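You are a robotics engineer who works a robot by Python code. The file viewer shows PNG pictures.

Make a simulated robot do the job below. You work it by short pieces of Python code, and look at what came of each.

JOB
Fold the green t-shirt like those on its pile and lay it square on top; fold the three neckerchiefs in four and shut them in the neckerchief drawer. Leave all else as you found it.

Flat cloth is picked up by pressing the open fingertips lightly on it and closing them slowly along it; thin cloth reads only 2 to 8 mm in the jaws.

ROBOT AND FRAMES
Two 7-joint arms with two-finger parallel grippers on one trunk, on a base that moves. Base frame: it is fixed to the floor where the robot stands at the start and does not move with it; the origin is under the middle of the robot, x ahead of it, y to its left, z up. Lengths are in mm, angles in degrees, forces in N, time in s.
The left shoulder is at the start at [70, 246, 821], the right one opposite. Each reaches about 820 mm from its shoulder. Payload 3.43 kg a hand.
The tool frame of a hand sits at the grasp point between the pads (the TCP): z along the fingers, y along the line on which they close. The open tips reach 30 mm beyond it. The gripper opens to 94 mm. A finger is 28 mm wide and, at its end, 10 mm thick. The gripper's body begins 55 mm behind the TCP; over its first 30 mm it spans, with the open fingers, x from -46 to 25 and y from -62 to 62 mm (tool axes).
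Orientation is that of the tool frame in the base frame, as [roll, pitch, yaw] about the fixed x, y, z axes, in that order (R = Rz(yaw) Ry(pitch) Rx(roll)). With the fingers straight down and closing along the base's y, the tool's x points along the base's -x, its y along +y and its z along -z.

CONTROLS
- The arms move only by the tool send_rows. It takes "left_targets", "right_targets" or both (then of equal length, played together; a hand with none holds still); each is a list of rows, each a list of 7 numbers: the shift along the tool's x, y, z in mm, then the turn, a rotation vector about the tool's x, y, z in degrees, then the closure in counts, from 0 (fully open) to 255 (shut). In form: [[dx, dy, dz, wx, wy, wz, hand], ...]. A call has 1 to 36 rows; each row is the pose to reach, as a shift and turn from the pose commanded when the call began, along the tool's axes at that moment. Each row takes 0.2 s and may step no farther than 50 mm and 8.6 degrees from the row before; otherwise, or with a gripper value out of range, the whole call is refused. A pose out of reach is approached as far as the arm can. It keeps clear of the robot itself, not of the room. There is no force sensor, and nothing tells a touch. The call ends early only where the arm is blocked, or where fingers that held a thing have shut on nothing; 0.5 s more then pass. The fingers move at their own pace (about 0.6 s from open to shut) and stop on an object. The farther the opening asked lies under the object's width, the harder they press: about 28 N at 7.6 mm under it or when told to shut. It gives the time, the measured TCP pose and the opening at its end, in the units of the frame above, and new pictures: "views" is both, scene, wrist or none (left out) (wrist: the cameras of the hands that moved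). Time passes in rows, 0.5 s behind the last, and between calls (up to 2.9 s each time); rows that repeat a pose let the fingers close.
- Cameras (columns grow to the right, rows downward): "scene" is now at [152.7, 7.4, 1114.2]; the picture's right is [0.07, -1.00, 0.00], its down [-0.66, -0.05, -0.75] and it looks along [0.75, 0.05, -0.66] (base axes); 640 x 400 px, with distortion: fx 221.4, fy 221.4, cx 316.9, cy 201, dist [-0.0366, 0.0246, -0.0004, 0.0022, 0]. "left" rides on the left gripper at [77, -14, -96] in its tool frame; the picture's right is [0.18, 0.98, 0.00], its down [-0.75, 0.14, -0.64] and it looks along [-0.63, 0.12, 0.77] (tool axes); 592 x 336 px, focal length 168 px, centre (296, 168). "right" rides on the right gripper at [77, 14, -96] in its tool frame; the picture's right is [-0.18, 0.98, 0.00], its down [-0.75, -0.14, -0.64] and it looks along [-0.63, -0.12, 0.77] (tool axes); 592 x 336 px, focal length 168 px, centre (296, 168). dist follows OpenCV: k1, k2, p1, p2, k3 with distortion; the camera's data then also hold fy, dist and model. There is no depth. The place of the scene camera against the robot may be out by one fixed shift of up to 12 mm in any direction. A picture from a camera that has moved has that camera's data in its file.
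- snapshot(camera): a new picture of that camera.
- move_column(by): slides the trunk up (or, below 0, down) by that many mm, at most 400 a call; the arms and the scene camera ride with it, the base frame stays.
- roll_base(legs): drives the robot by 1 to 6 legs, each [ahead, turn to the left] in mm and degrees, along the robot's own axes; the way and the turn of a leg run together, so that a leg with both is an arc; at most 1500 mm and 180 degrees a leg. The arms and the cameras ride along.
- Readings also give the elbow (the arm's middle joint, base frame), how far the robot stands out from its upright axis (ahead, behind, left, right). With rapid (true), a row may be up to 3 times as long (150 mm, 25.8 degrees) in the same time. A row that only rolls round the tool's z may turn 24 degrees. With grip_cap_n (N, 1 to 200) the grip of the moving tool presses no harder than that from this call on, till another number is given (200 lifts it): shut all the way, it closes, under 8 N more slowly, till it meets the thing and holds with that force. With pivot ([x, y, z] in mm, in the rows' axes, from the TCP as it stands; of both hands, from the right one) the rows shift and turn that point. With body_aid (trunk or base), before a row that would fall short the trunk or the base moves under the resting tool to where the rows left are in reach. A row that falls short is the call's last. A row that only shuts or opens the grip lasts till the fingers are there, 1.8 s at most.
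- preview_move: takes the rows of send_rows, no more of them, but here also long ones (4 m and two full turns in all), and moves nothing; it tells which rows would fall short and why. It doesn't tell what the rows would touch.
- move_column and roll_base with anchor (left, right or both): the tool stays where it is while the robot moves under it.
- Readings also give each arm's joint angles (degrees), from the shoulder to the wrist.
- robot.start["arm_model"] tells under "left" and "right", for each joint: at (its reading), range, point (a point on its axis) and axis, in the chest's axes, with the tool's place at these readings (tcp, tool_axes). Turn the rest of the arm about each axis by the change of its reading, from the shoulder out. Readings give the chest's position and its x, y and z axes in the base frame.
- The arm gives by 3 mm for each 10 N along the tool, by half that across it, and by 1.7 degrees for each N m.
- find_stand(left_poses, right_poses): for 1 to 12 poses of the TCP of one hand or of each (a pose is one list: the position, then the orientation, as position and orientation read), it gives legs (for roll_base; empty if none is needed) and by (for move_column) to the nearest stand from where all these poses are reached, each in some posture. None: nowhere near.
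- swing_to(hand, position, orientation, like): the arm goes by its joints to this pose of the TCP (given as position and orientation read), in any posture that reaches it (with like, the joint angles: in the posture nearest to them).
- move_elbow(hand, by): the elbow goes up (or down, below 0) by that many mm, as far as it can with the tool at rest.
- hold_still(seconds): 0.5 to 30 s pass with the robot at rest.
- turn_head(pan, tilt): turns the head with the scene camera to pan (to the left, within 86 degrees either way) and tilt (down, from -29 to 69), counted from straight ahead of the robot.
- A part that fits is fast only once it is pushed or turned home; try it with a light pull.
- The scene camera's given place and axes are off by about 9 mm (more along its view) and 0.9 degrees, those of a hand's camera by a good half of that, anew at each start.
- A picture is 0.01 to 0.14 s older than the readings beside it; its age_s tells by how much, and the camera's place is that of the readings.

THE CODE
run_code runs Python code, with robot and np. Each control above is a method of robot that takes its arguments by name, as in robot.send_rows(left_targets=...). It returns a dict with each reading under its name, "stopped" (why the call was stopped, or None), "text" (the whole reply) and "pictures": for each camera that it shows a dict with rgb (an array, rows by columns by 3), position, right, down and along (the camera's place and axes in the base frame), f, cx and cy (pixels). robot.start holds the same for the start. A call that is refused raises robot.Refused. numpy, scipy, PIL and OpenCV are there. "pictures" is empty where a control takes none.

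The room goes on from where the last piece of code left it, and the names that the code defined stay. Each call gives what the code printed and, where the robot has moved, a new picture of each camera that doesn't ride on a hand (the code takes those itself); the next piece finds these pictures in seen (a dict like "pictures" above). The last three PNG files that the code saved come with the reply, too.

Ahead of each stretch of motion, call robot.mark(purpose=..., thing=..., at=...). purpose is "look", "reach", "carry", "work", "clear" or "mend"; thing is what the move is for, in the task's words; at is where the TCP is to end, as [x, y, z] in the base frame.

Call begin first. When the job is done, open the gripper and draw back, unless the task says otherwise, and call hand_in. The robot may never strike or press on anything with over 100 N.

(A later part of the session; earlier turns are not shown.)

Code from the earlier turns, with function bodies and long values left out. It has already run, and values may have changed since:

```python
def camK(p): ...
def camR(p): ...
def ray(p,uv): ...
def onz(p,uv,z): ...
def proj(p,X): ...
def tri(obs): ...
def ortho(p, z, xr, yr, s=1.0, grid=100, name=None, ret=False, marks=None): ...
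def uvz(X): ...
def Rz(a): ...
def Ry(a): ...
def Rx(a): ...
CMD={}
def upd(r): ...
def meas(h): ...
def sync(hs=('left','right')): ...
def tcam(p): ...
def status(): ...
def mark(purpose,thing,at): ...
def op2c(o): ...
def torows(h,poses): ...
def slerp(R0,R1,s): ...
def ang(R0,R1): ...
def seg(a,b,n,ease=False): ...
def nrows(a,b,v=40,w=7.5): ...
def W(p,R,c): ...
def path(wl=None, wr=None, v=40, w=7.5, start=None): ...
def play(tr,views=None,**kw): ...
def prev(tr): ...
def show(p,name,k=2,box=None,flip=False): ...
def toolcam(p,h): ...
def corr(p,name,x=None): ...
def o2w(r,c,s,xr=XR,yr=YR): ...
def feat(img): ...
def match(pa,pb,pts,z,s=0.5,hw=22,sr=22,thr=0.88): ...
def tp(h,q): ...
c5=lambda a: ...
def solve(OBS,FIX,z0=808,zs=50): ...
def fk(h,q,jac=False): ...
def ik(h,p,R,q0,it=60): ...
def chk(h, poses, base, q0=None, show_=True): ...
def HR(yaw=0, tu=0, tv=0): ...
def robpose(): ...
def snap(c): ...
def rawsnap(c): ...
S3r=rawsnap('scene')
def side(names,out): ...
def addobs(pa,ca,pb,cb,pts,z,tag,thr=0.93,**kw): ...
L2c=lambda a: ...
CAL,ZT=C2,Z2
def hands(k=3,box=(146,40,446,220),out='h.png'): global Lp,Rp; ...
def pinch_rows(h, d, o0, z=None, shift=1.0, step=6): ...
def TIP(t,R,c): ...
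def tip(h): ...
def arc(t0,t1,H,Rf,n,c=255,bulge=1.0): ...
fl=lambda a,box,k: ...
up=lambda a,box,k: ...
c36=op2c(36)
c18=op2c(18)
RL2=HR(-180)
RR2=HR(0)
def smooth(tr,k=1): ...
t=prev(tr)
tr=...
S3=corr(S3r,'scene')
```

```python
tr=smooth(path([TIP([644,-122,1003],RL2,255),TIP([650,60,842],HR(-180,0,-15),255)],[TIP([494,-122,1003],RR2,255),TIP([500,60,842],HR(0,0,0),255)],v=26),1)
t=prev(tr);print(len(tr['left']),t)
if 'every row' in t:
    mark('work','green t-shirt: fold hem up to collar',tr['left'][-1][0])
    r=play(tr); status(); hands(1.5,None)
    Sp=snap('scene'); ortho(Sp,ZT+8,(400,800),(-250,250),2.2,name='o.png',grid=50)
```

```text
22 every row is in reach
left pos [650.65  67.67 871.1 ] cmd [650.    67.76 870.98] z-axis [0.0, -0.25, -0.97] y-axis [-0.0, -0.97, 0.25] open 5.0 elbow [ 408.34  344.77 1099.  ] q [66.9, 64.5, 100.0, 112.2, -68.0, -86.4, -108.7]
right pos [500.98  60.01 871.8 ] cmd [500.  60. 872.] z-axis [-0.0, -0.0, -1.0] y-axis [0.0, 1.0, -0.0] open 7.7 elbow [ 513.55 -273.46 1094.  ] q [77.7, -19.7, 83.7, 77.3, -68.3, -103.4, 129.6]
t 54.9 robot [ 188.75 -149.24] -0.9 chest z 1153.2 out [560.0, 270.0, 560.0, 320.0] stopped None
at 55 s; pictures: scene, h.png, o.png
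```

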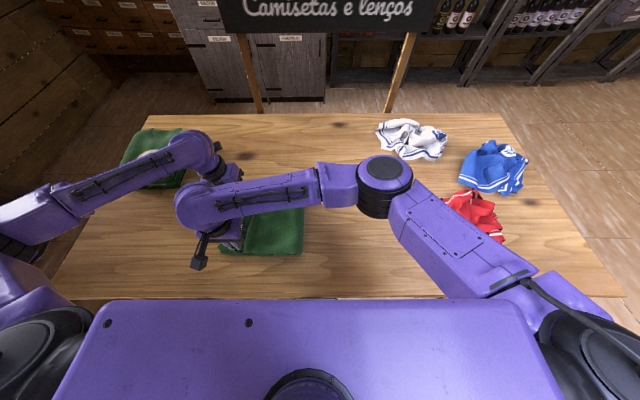

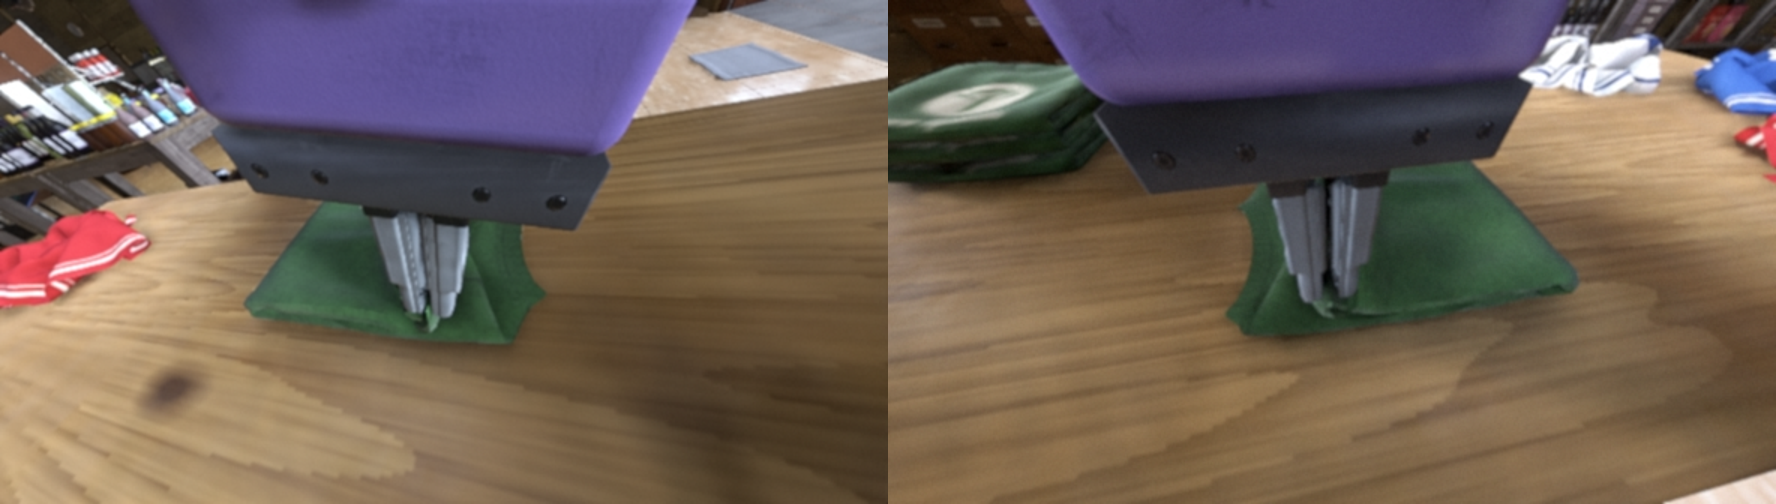

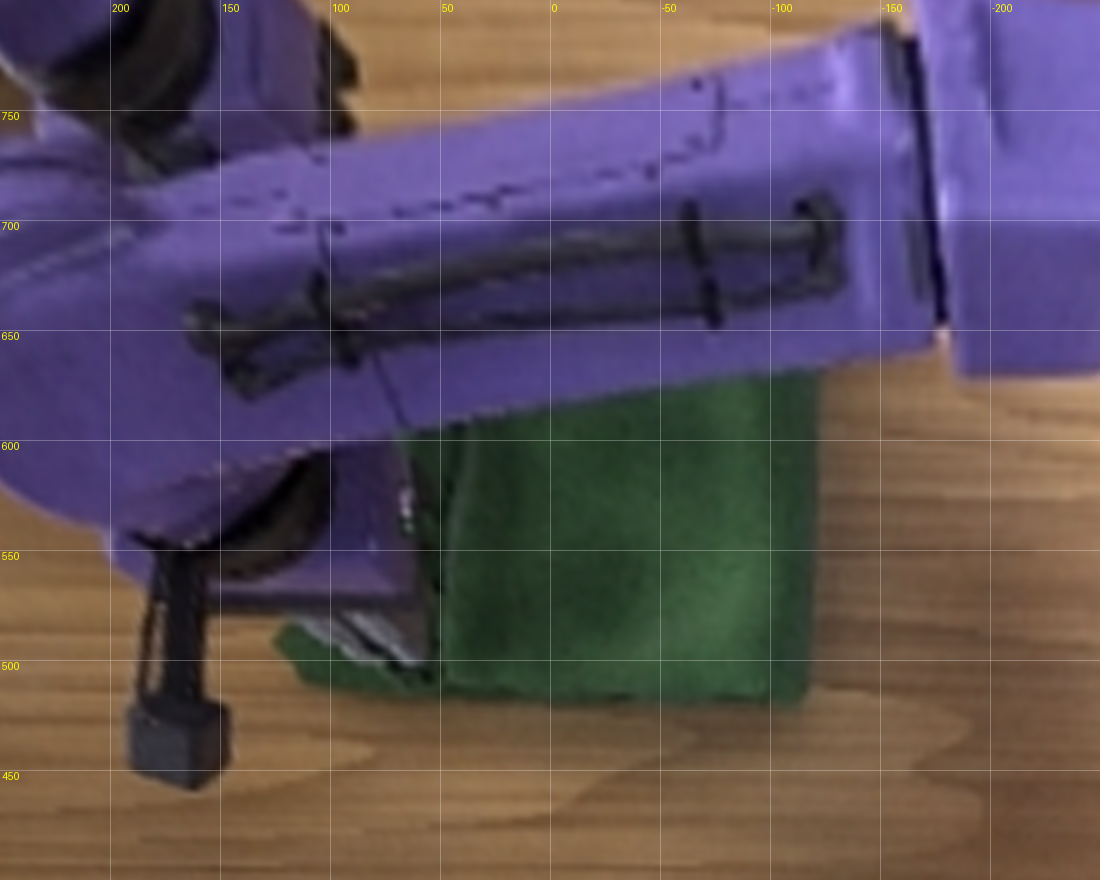

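```python
tr=path([TIP([650,73,826],HR(-180,0,-15),255),TIP([650,79,822],HR(-180,0,-10),c18),TIP([650,115,820],HR(-180,0,0),c18),TIP([650,115,880],HR(-180,0,0),c18),TIP([650,-100,900],RL2,op2c(50))],
        [TIP([500,71,826],HR(0,0,0),255),TIP([500,77,821],HR(0,0,3),c18),TIP([500,112,819],HR(0,0,14),c18),TIP([500,112,880],HR(0,0,14),c18),TIP([500,-100,900],RR2,op2c(50))],v=[-2,-3,11,30,38])
t=prev(tr);print(len(tr['left']),t)
if 'every row' in t:
    mark('clear','green t-shirt: let go of hem',tr['left'][-1][0])
    r=play(tr); status(); hands(1.5,None)
    ortho(Lp,ZT+12,(440,720),(-180,180),2.4,name='t1.png',grid=50);ortho(Rp,ZT+12,(440,720),(-180,180),2.4,name='t2.png',grid=50); side(['t1.png','t2.png'],'o2.png')
```

```text
17 every row is in reach
left pos [650.5  -99.43 929.6 ] cmd [ 650. -100.  930.] z-axis [-0.0, 0.0, -1.0] y-axis [0.0, -1.0, -0.0] open 50.2 elbow [ 528.32  211.91 1116.  ] q [80.6, 29.7, 94.2, 102.8, -61.6, -111.6, -69.9]
right pos [500.49 -98.87 930.  ] cmd [ 500. -100.  930.] z-axis [0.0, -0.0, -1.0] y-axis [0.0, 1.0, -0.0] open 50.2 elbow [ 542.66 -432.23 1132.  ] q [85.3, 12.4, 87.1, 115.5, -61.7, -107.4, 136.8]
t 59.1 robot [ 188.75 -149.24] -0.9 chest z 1157.5 out [560.0, 270.0, 430.0, 340.0] stopped None
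at 59 s; pictures: scene, h.png, o2.png
```

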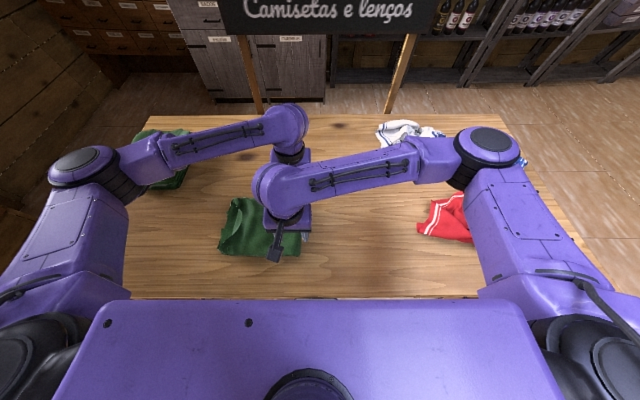

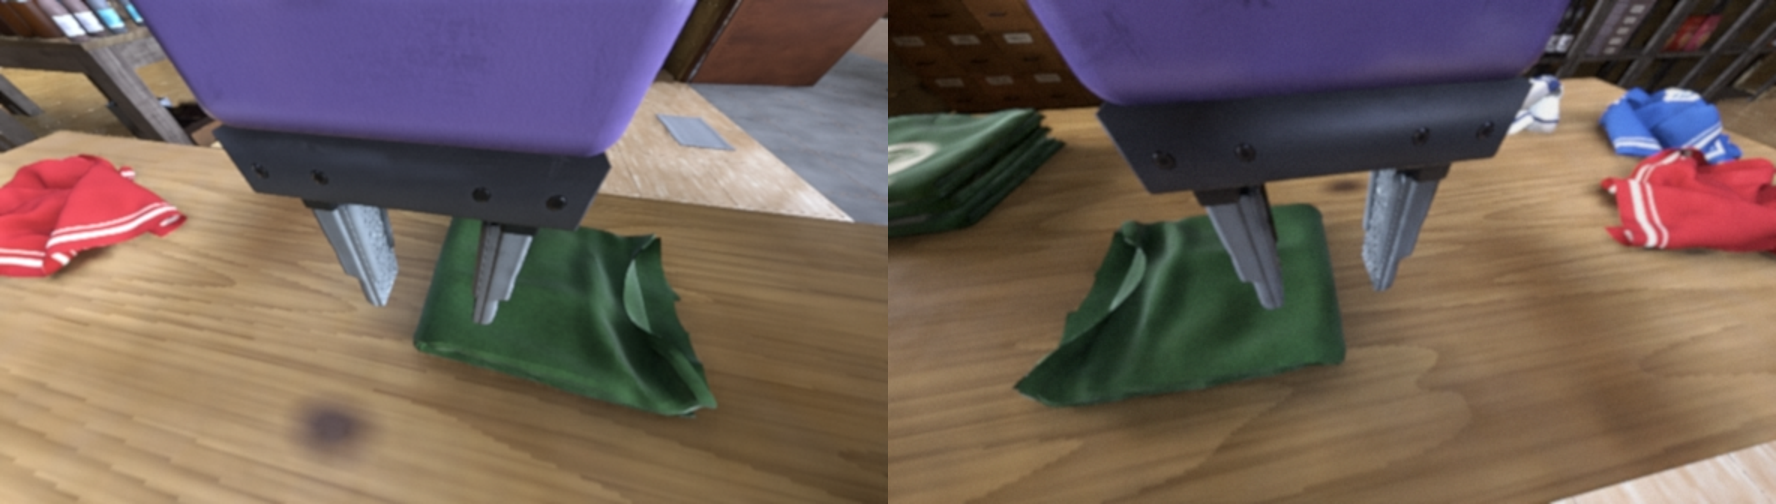

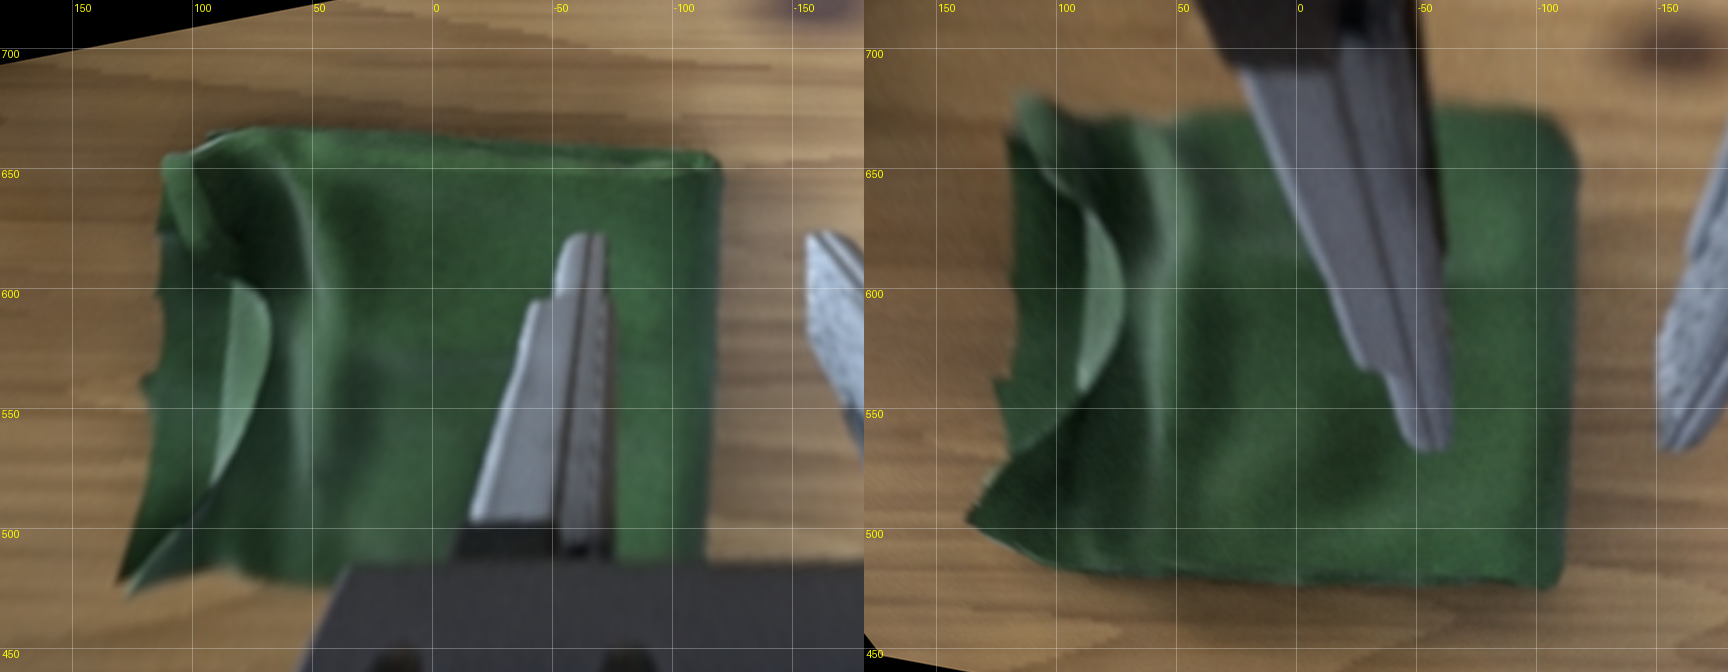

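```python
c50=op2c(50); e=np.array([0,np.cos(np.radians(10)),np.sin(np.radians(10))])
RL3=HR(-180,0,10); RR3=HR(0,0,10)
tl=np.array([640,-128+24.6,805.5]); trr=np.array([494,-121+24.6,805.5]); dz=np.array([0,0,1.])
tr=path([TIP(tl+35*dz,RL3,c50),TIP(tl,RL3,c50),TIP(tl,RL3,c50)],[TIP(trr+35*dz,RR3,c50),TIP(trr,RR3,c50),TIP(trr,RR3,c50)],v=[25,10,-1])
t=prev(tr);print(len(tr['left']),t)
if 'every row' in t:
    mark('reach','folded green t-shirt, fold edge',tr['left'][-1][0])
    r=play(tr); status(); hands()
```

```text
8 every row is in reach
left pos [ 640.45 -108.26  836.2 ] cmd [ 640.   -108.61  835.04] z-axis [0.0, 0.18, -0.98] y-axis [0.0, -0.98, -0.18] open 49.9 elbow [ 534.54  171.04 1081.  ] q [74.4, 21.3, 85.6, 94.8, -71.7, -111.2, -67.3]
right pos [ 494.58 -101.42  836.2 ] cmd [ 494.   -101.61  835.04] z-axis [0.0, 0.17, -0.99] y-axis [0.0, 0.99, 0.17] open 50.2 elbow [ 515.94 -468.6  1052.  ] q [68.4, 19.7, 83.3, 117.2, -88.5, -92.6, 126.4]
t 61.0 robot [ 188.75 -149.24] -0.9 chest z 1158.5 out [560.0, 270.0, 390.0, 370.0] stopped None
at 61 s; pictures: scene, h.png
```

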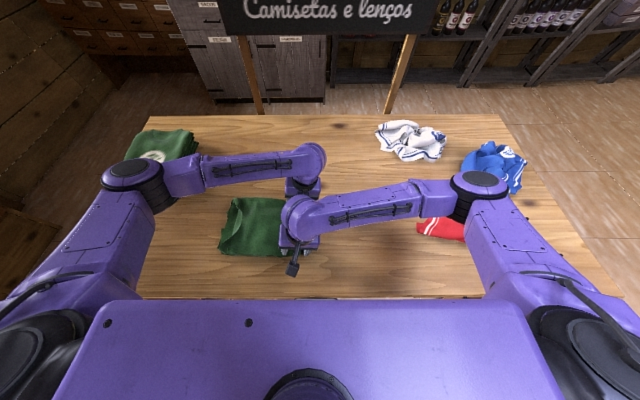

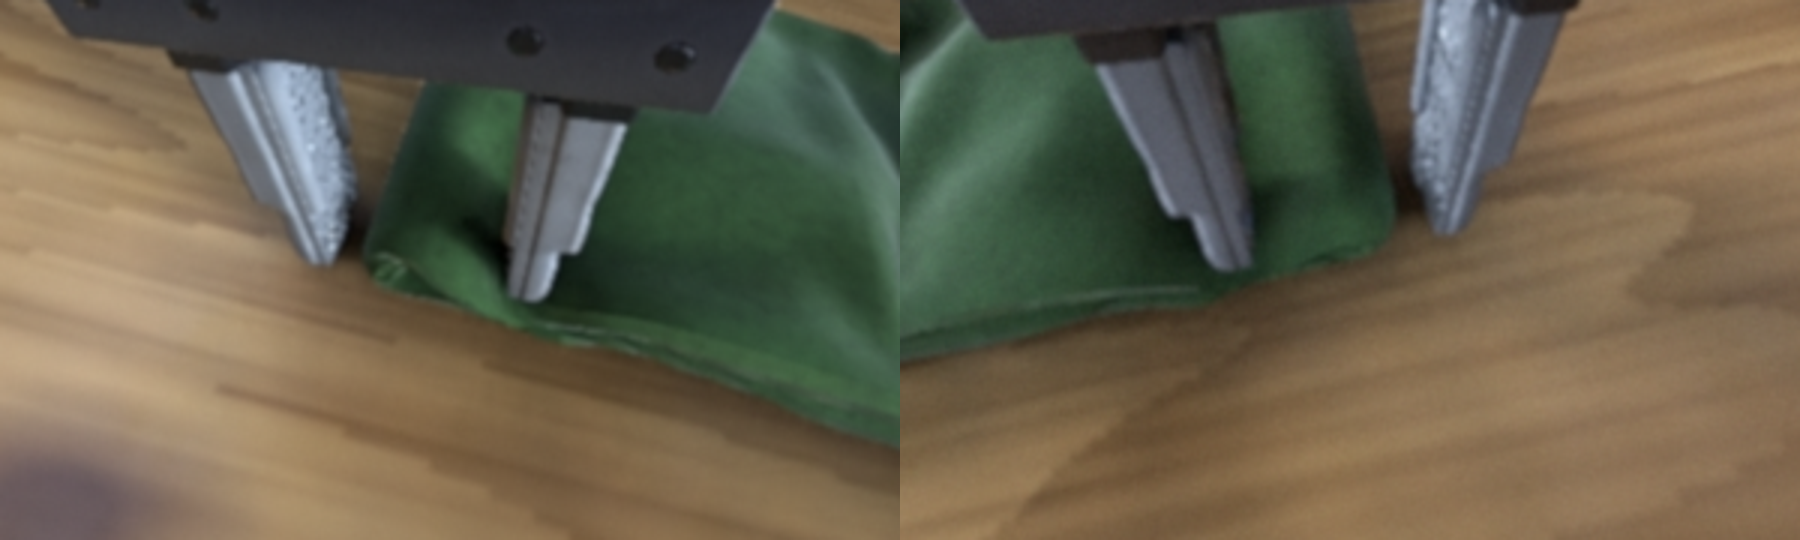

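```python
def pinch_rows2(h,d,o0,oend,step=6):
    p,R,_=CMD[h] if isinstance(h,str) else h; d=np.array(d,float); out=[]
    for o in np.linspace(o0,oend,int(np.ceil((o0-oend)/step))+1)[1:]: out.append((p+d*(o0-o)/2,R,op2c(o)))
    return out+[(p+d*(o0-oend+3)/2,R,255.)]*2
tr={h:pinch_rows2(h,[0,1,0.1],50,16) for h in('left','right')}
mark('work','folded green t-shirt: grip fold edge',tr['left'][-1][0])
r=play(tr); status(); hands()
```

```text
left pos [639.62 -91.1  839.9 ] cmd [640.   -90.11 836.89] z-axis [0.0, 0.17, -0.98] y-axis [0.0, -0.98, -0.17] open 8.2 elbow [ 530.95  187.87 1085.  ] q [75.2, 24.8, 85.4, 97.7, -71.5, -110.7, -68.1]
right pos [494.1  -84.21 838.  ] cmd [494.   -83.11 836.89] z-axis [0.01, 0.18, -0.98] y-axis [0.0, 0.98, 0.18] open 8.4 elbow [ 519.05 -451.41 1048.  ] q [68.3, 16.3, 83.9, 114.7, -88.1, -93.3, 127.3]
t 63.4 robot [ 188.75 -149.24] -0.9 chest z 1157.4 out [550.0, 270.0, 400.0, 360.0] stopped None
at 64 s; pictures: scene, h.png
```

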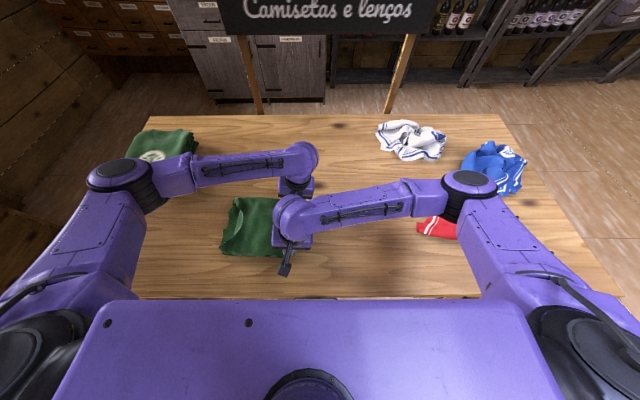

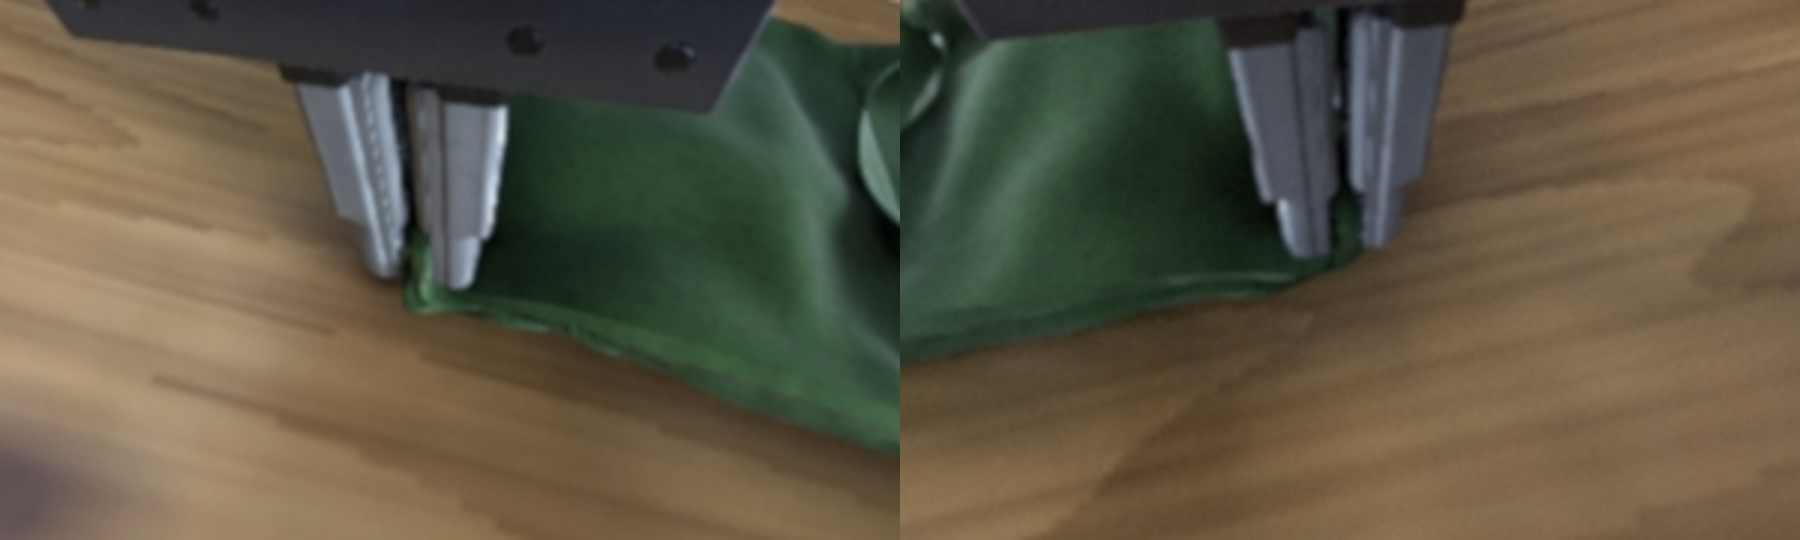

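```python
for base in[(190,225,10,1155),(195,240,8,1155)]:
    print(base)
    chk('left',[TIP([965,473,1110],HR(-90,40),0),TIP([850,473,990],HR(-90,48),0),TIP([735,473,885],HR(-90,60),0),TIP([690,473,885],HR(-90,60),0)],base)
    chk('right',[TIP([965,327,1110],HR(90,40),0),TIP([850,327,990],HR(90,48),0),TIP([735,327,885],HR(90,60),0),TIP([690,327,885],HR(90,60),0)],base)
tl,trr=tip('left'),tip('right'); m0=(tl+trr)/2; print(tl,trr)
def pair(m,a,tv):
    Z=Rz(a); return (TIP(m+Z@((tl-m0)*[1,1,0]),Z@HR(-180,0,tv),255),TIP(m+Z@((trr-m0)*[1,1,0]),Z@HR(0,0,tv),255))
keys=[pair(m0+[0,25,40],0,10),pair(m0+[0,95,170],0,5),pair(np.array([570,20,1050]),8,0)]+[pair(np.array([570,20,1050])+s*np.array([60,-110,85]),8+s*69,0) for s in np.linspace(0,1,11)[1:]]
tr=smooth(path([k[0] for k in keys],[k[1] for k in keys],v=[18,28,28]+[-1]*10),1)
t=prev(tr);print(len(tr['left']),t)
```

```text
(190, 225, 10, 1155)
left [ 946.  473. 1133.] err 0.0 [ 99.   4. 100.  28. -84. -76. -54.] elbow [ 499.  522. 1206.]
left [ 828.  473. 1010.] err 0.0 [  91.   40.   86.   94. -111.  -64.  -15.] elbow [ 425.  682. 1157.]
left [709. 473. 900.] err 0.0 [  74.   56.   79.  120. -158.  -64.   16.] elbow [ 353.  730. 1097.]
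left [664. 473. 900.] err 0.0 [  73.   61.   77.  129. -160.  -69.   20.] elbow [ 328.  742. 1099.]
right [ 946.  327. 1133.] err 3.1 [101. -16.  99.  11. -95. -82. -27.] elbow [ 542.  148. 1212.]
right [ 828.  327. 1010.] err 920.6 [ 170.  -23.  147.    2.    2. -161. -172.] elbow [ 300.  124. 1416.]
right [709. 327. 900.] err 0.0 [ 10.  -9. 137. 102. 161. -90. -14.] elbow [359.  71. 880.]
right [664. 327. 900.] err 0.0 [ -0. -12. 135. 107. 151. -88. -17.] elbow [306.  79. 877.]
(195, 240, 8, 1155)
left [ 946.  473. 1133.] err 0.0 [ 99.  11.  99.  40. -85. -78. -46.] elbow [ 509.  562. 1203.]
left [ 828.  473. 1010.] err 0.0 [  91.   42.   87.   97. -112.  -67.  -11.] elbow [ 438.  698. 1156.]
left [709. 473. 900.] err 0.0 [  75.   57.   77.  123. -157.  -68.   20.] elbow [ 372.  741. 1100.]
left [664. 473. 900.] err 0.0 [  75.   61.   73.  131. -160.  -73.   24.] elbow [ 351.  753. 1105.]
right [ 946.  327. 1133.] err 0.6 [101. -17.  99.  11. -94. -82. -28.] elbow [ 542.  154. 1212.]
right [ 828.  327. 1010.] err 0.0 [  92.   14.   84.   84. -107.  -93.   24.] elbow [ 589.    7. 1164.]
right [709. 327. 900.] err 0.0 [  88.   10.   66.  103. -121. -109.   62.] elbow [ 588.   23. 1131.]
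right [664. 327. 900.] err 0.0 [  91.    7.   63.  109. -114. -116.   72.] elbow [ 587.   39. 1144.]
[640.   -84.9  807.35] [494.   -77.9  807.35]
22 every row is in reach
at 64 s; pictures: scene
```

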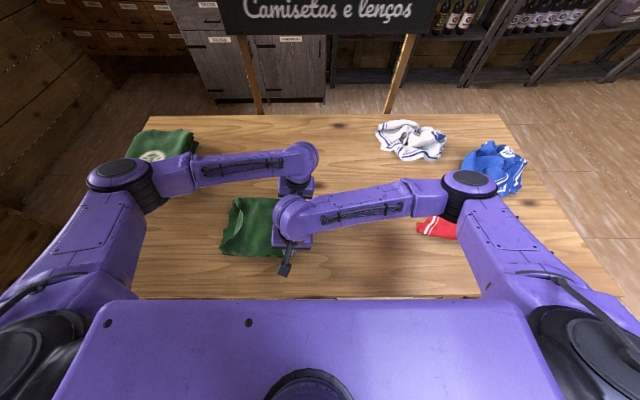

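```python
mark('carry','folded green t-shirt to its pile',tr['left'][-1][0])
r=play(tr); status(); hands(1.5,None)
```

```text
left pos [ 651.42  -19.58 1164.7 ] cmd [ 649.83  -19.66 1165.  ] z-axis [-0.0, -0.0, -1.0] y-axis [0.97, -0.23, -0.0] open 7.6 elbow [ 466.95  253.86 1296.  ] q [126.0, 38.9, 79.0, 99.1, -19.2, -120.8, -1.3]
right pos [ 611.31 -160.47 1164.2 ] cmd [ 610.17 -160.34 1165.  ] z-axis [-0.0, -0.0, -1.0] y-axis [-0.97, 0.22, 0.0] open 7.9 elbow [ 528.58 -462.1  1232.  ] q [103.5, 18.2, 107.4, 94.3, -18.8, -142.5, 58.8]
t 68.6 robot [ 188.75 -149.24] -0.9 chest z 1157.4 out [520.0, 270.0, 480.0, 380.0] stopped None
at 69 s; pictures: scene, h.png
```

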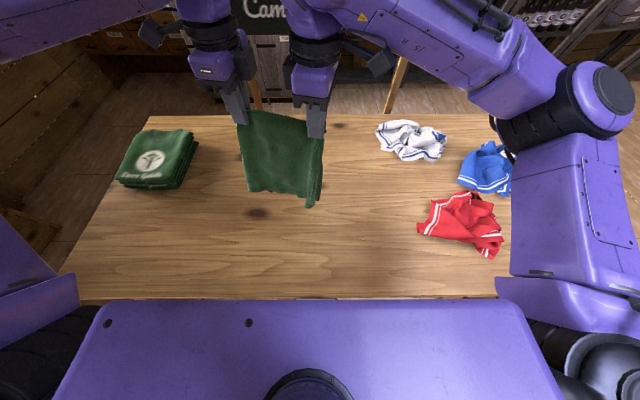

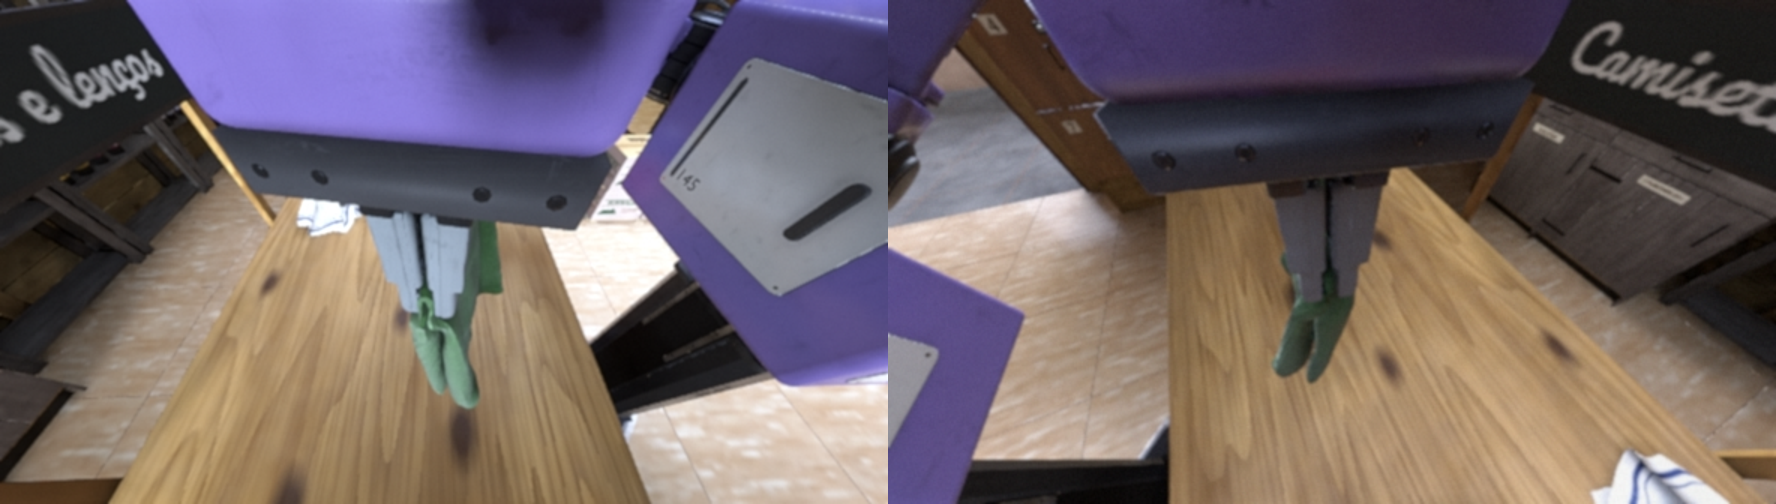

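```python
Sp=snap('scene'); show(Sp,'a.png',7,(215,85,355,225))
show(Lp,'t1.png',6,(240,50,340,200),True); show(Rp,'t2.png',6,(260,60,360,210),True); side(['t1.png','t2.png'],'h.png')
def onplane(p,uv,P0,nrm):
    o,v=ray(p,uv); return o+v*((np.array(P0)-o)@nrm)/(v@nrm)
a,b=tip('left'),tip('right'); nn=np.cross(a-b,[0,0,1.]); nn/=np.linalg.norm(nn)
for uv in[(249,191),(280,194),(305,197),(309,207),(319,200),(237,124),(325,139),(280,114)]: print(uv,onplane(Sp,uv,a,nn))
```

```text
(249, 191) [667.58  43.29 856.64]
(280, 194) [639.27 -57.12 881.63]
(305, 197) [ 618.66 -130.22  896.69]
(309, 207) [ 616.   -139.65  843.07]
(319, 200) [ 607.76 -168.88  897.54]
(237, 124) [ 653.96   -5.03 1122.92]
(325, 139) [ 605.14 -178.16 1126.05]
(280, 114) [ 627.59  -98.56 1165.35]
at 71 s; pictures: a.png, h.png
```

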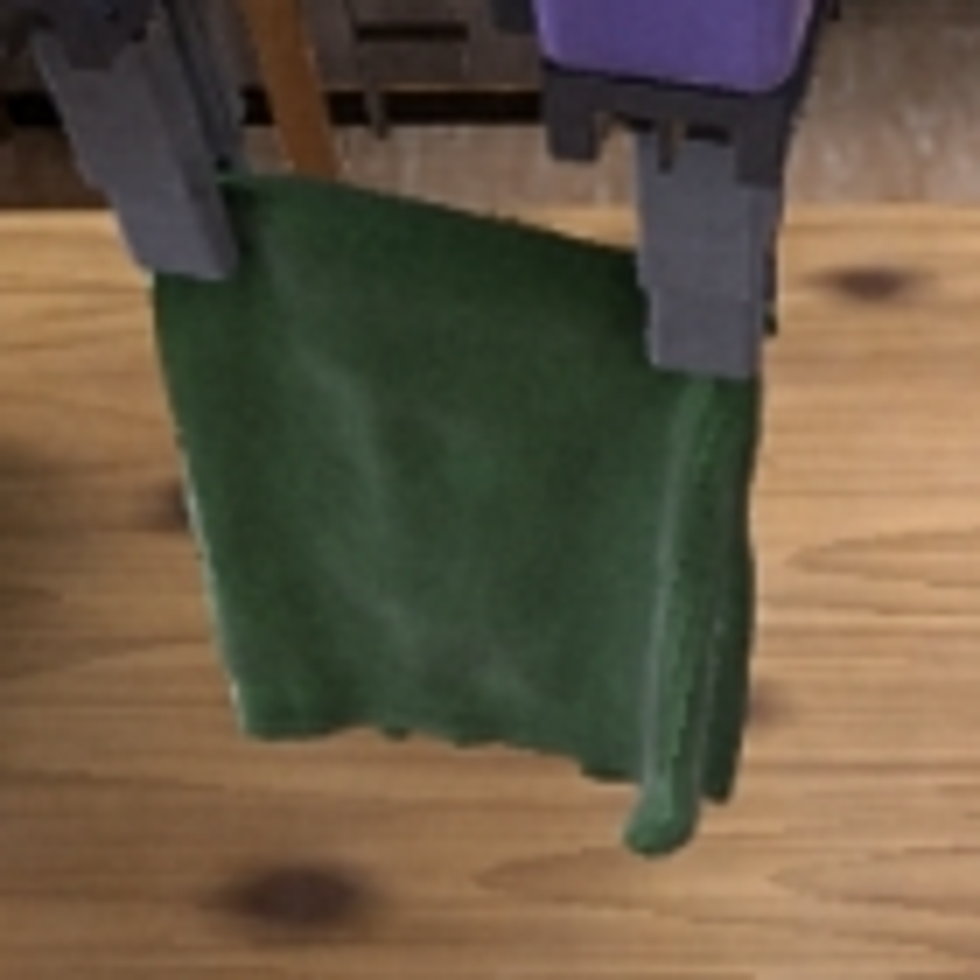

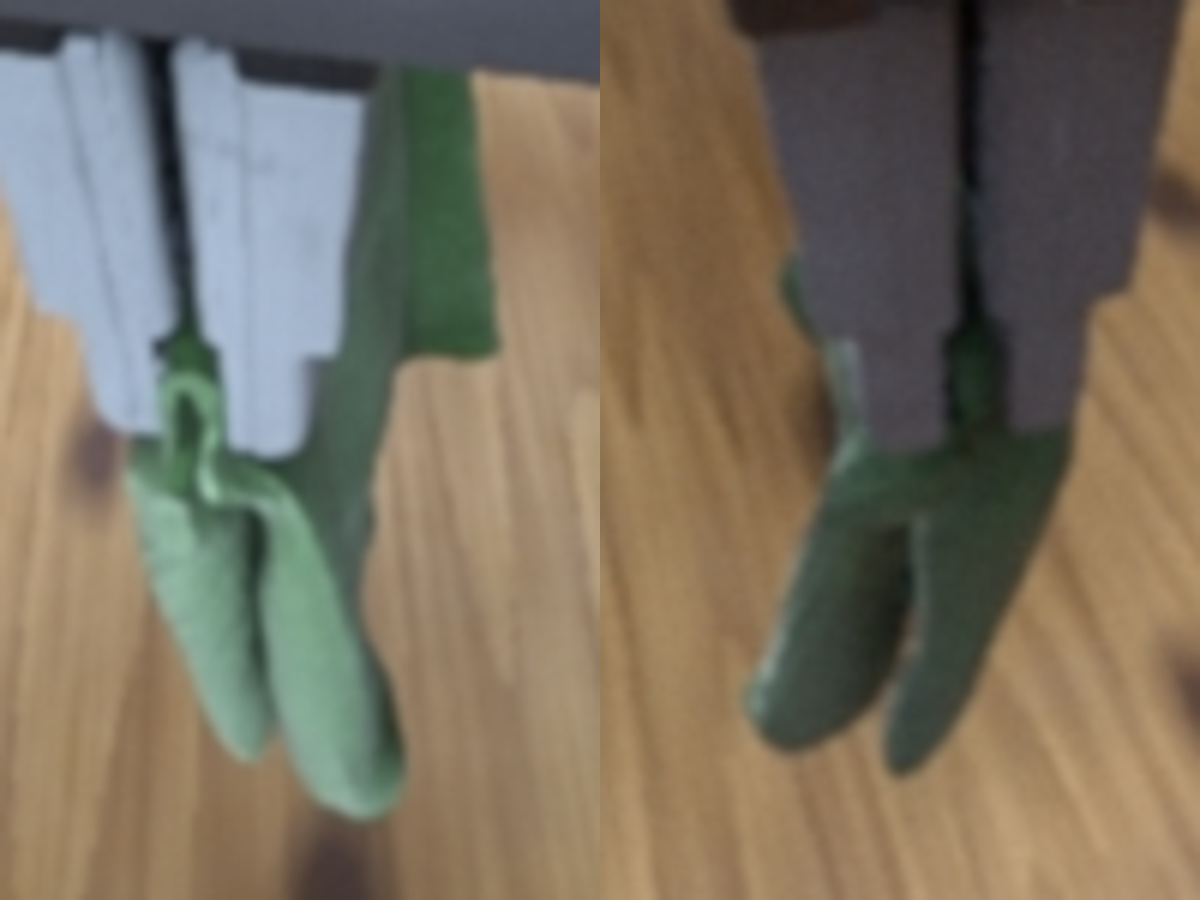

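```python
mark('carry','folded green t-shirt to its pile',[640,340,1165])
r=upd(robot.roll_base(legs=[[0,89.3],[394,0],[0,-77.4]])); sync(); status(); hands(1.5,None)
Sp=snap('scene'); ortho(Sp,858,(600,1050),(200,600),2,name='o.png',grid=50)
```

```text
left pos [ 660.93  431.88 1164.9 ] cmd [ 660.93  431.88 1164.9 ] z-axis [-0.0, -0.0, -1.0] y-axis [1.0, -0.09, -0.0] open 7.3 elbow [ 439.77  677.86 1297.  ] q [126.3, 38.9, 78.8, 99.2, -19.1, -120.6, -1.6]
right pos [ 640.74  286.9  1164.6 ] cmd [ 640.74  286.9  1164.6 ] z-axis [-0.0, 0.0, -1.0] y-axis [-1.0, 0.09, 0.0] open 7.7 elbow [ 599.17  -23.9  1233.  ] q [103.7, 18.3, 107.2, 94.2, -18.9, -141.9, 58.5]
t 80.7 robot [222.01 244.01] 7.0 chest z 1157.4 out [520.0, 270.0, 480.0, 380.0] stopped None
at 81 s; pictures: scene, h.png, o.png
```

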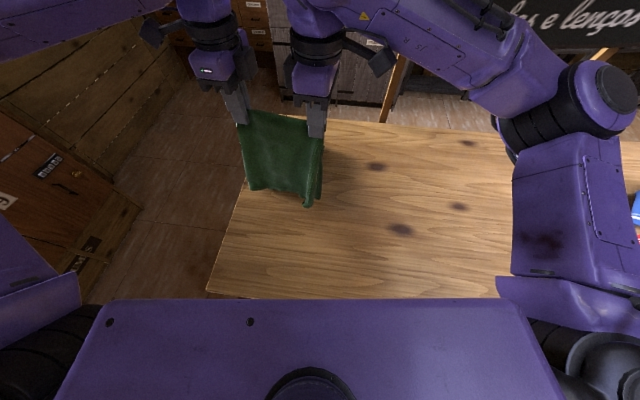

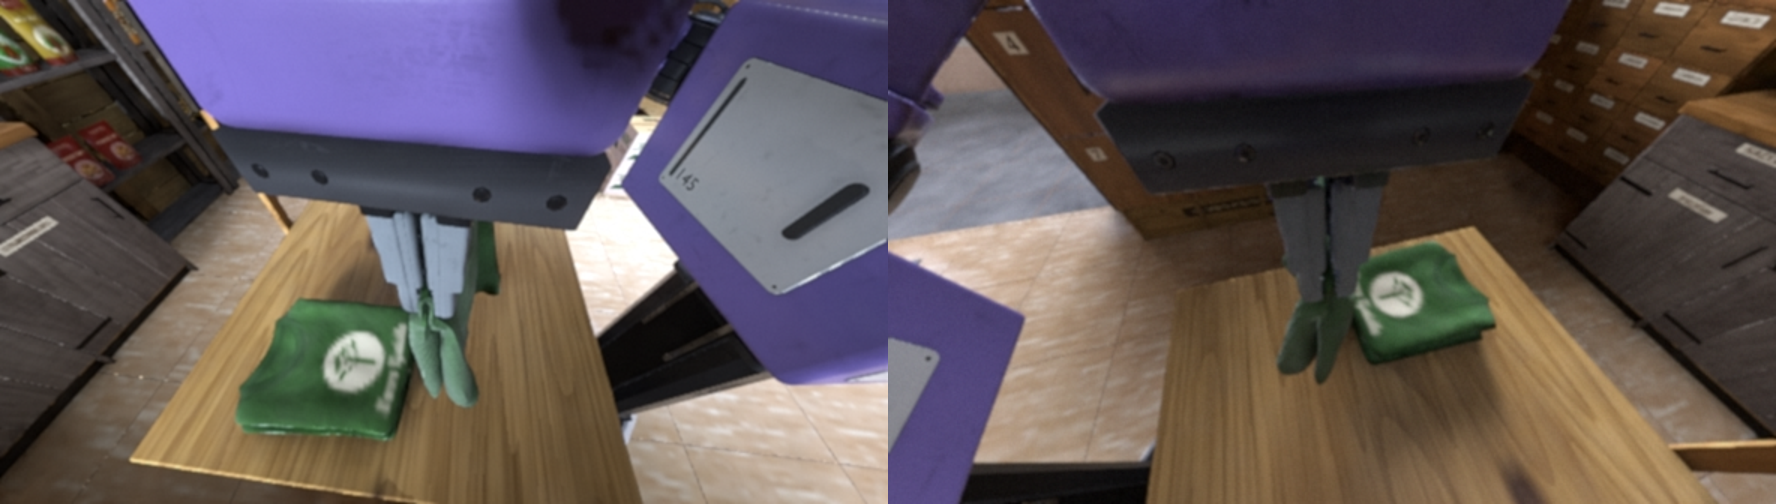

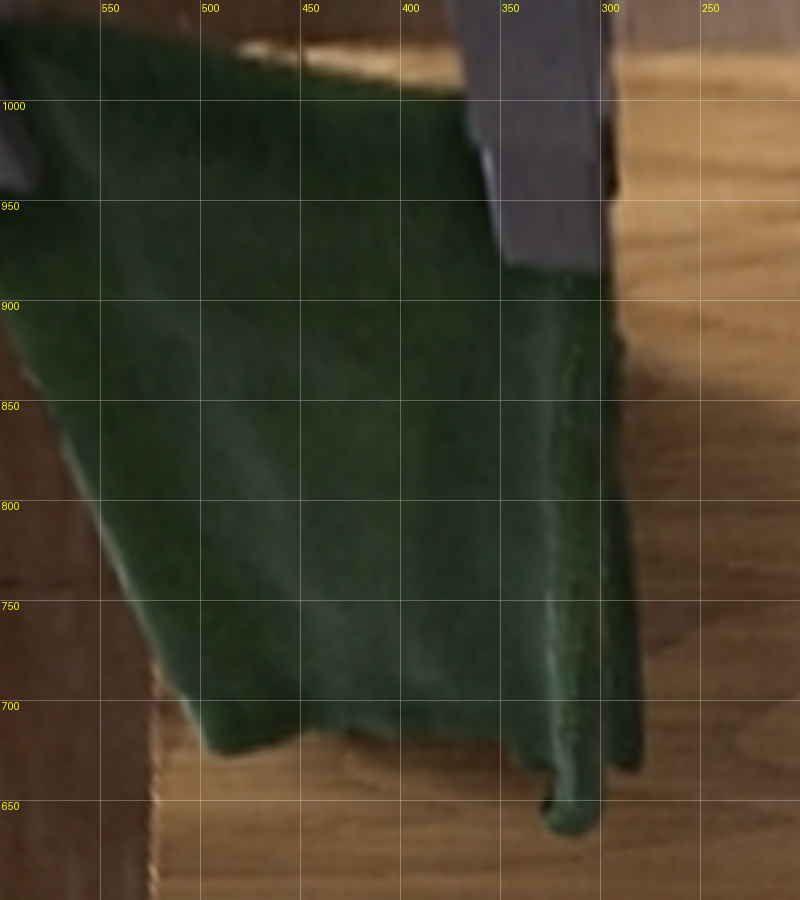

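```python
ortho(Lp,858,(660,1020),(260,560),2.4,name='t1.png',grid=50);ortho(Rp,858,(660,1020),(260,560),2.4,name='t2.png',grid=50); side(['t1.png','t2.png'],'o2.png')
show(Lp,'t1.png',5,(300,30,450,150),True); show(Rp,'t2.png',5,(170,80,300,190),True); side(['t1.png','t2.png'],'h.png')
```

```text
at 81 s; pictures: o2.png, h.png
```

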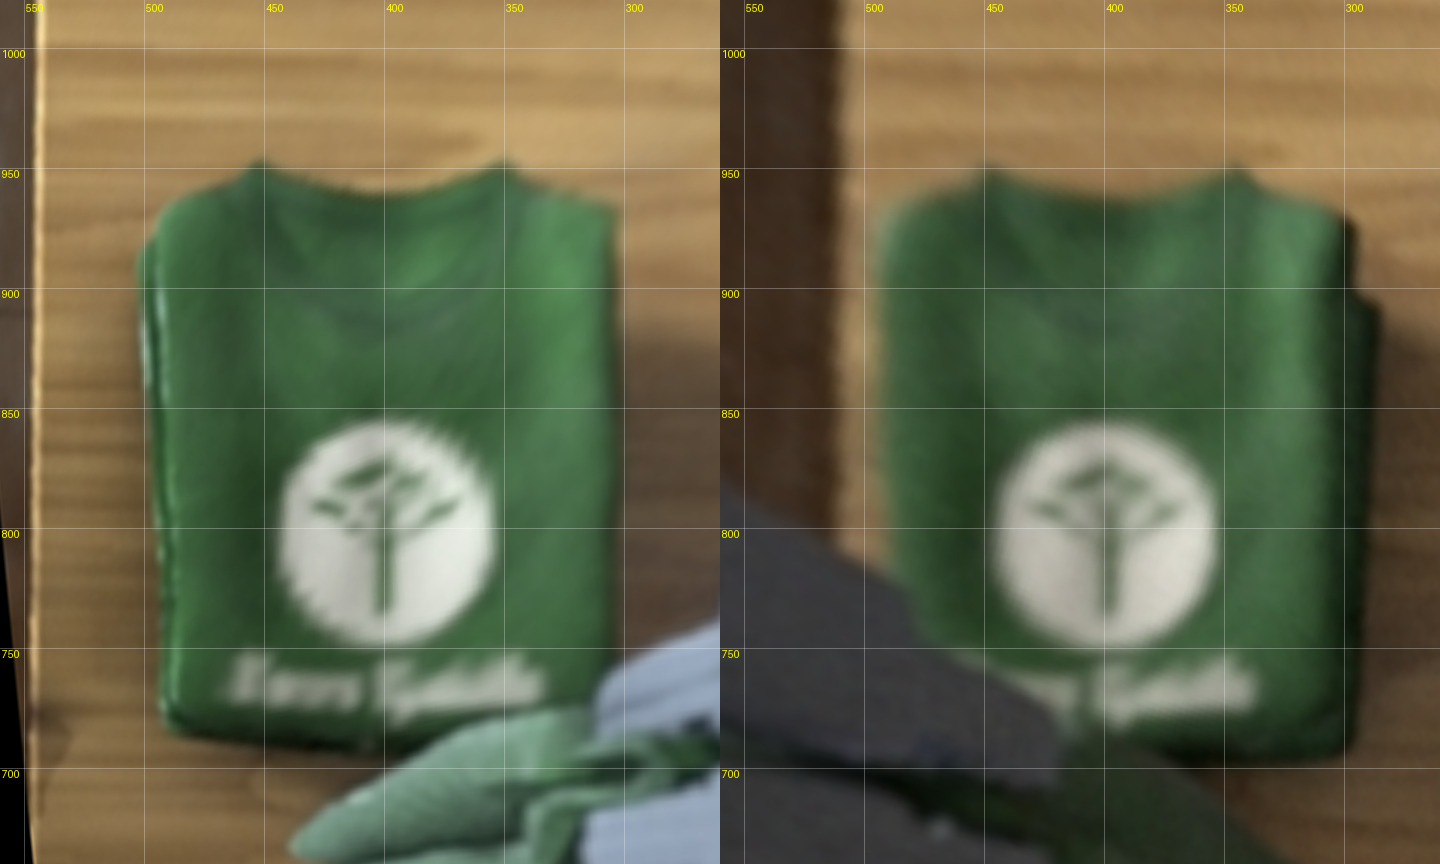

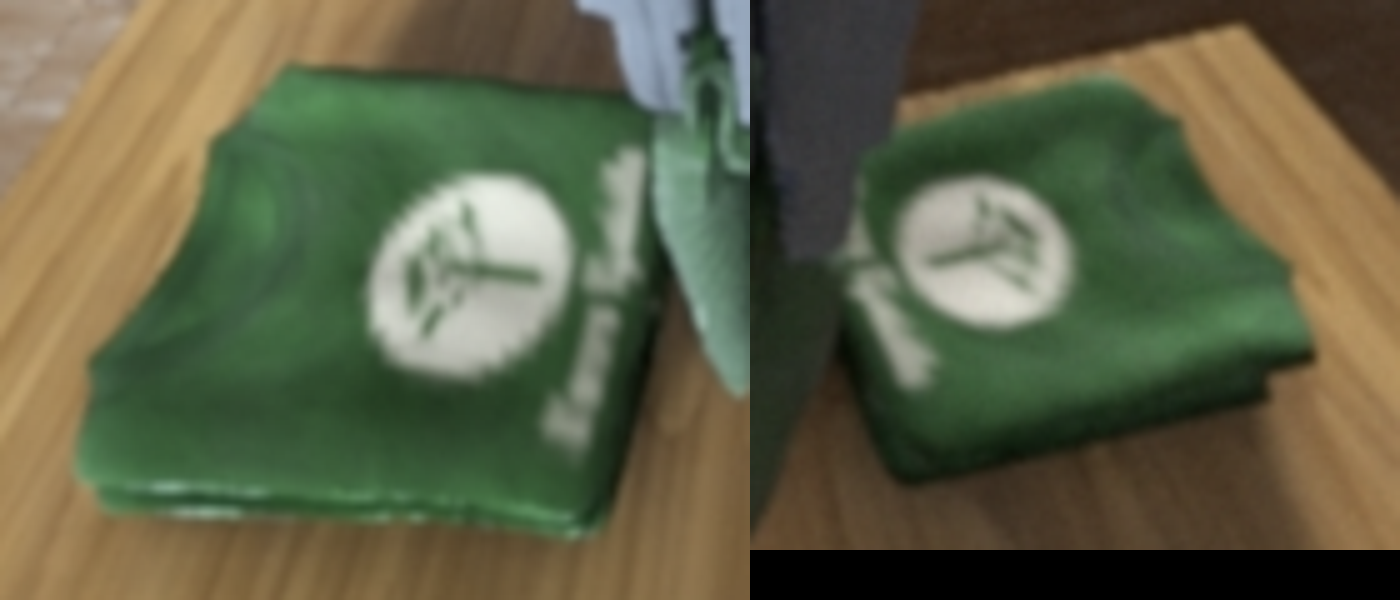

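```python
def lay(u,z,t,c=255): return TIP([u,472.3,z],HR(-90,t),c),TIP([u,325.7,z],HR(90,t),c)
keys=[lay(820,1135,25),lay(962,1108,48)]
tr=smooth(path([k[0] for k in keys],[k[1] for k in keys],v=[26,22]),2)
t=prev(tr);print(len(tr['left']),t)
keys2=keys+[lay(935,1062,50),lay(860,1008,54),lay(790,935,58),lay(737,884,62),lay(690,884,62)]
print(prev(path([k[0] for k in keys2],[k[1] for k in keys2],v=30)))
if 'every row' in t:
    mark('carry','folded green t-shirt to its pile',tr['left'][-1][0])
    r=play(tr); status(); hands(1.5,None)
    Sp=snap('scene'); show(Sp,'a.png',6,(220,60,380,200))
```

```text
14 every row is in reach
every row is in reach
left pos [ 939.54  472.01 1128.1 ] cmd [ 939.71  472.3  1128.07] z-axis [0.74, -0.0, -0.67] y-axis [0.67, -0.0, 0.74] open 7.2 elbow [ 509.15  636.79 1216.  ] q [103.0, 28.1, 86.0, 69.5, -91.5, -67.5, -29.5]
right pos [ 939.15  325.4  1128.6 ] cmd [ 939.71  325.7  1128.07] z-axis [0.74, -0.0, -0.67] y-axis [-0.67, 0.0, -0.74] open 7.6 elbow [ 604.75   64.18 1172.  ] q [91.1, 1.0, 108.3, 54.0, -112.0, -94.5, -4.3]
t 84.7 robot [222.01 244.01] 7.0 chest z 1157.3 out [770.0, 270.0, 430.0, 310.0] stopped None
at 86 s; pictures: scene, h.png, a.png
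```

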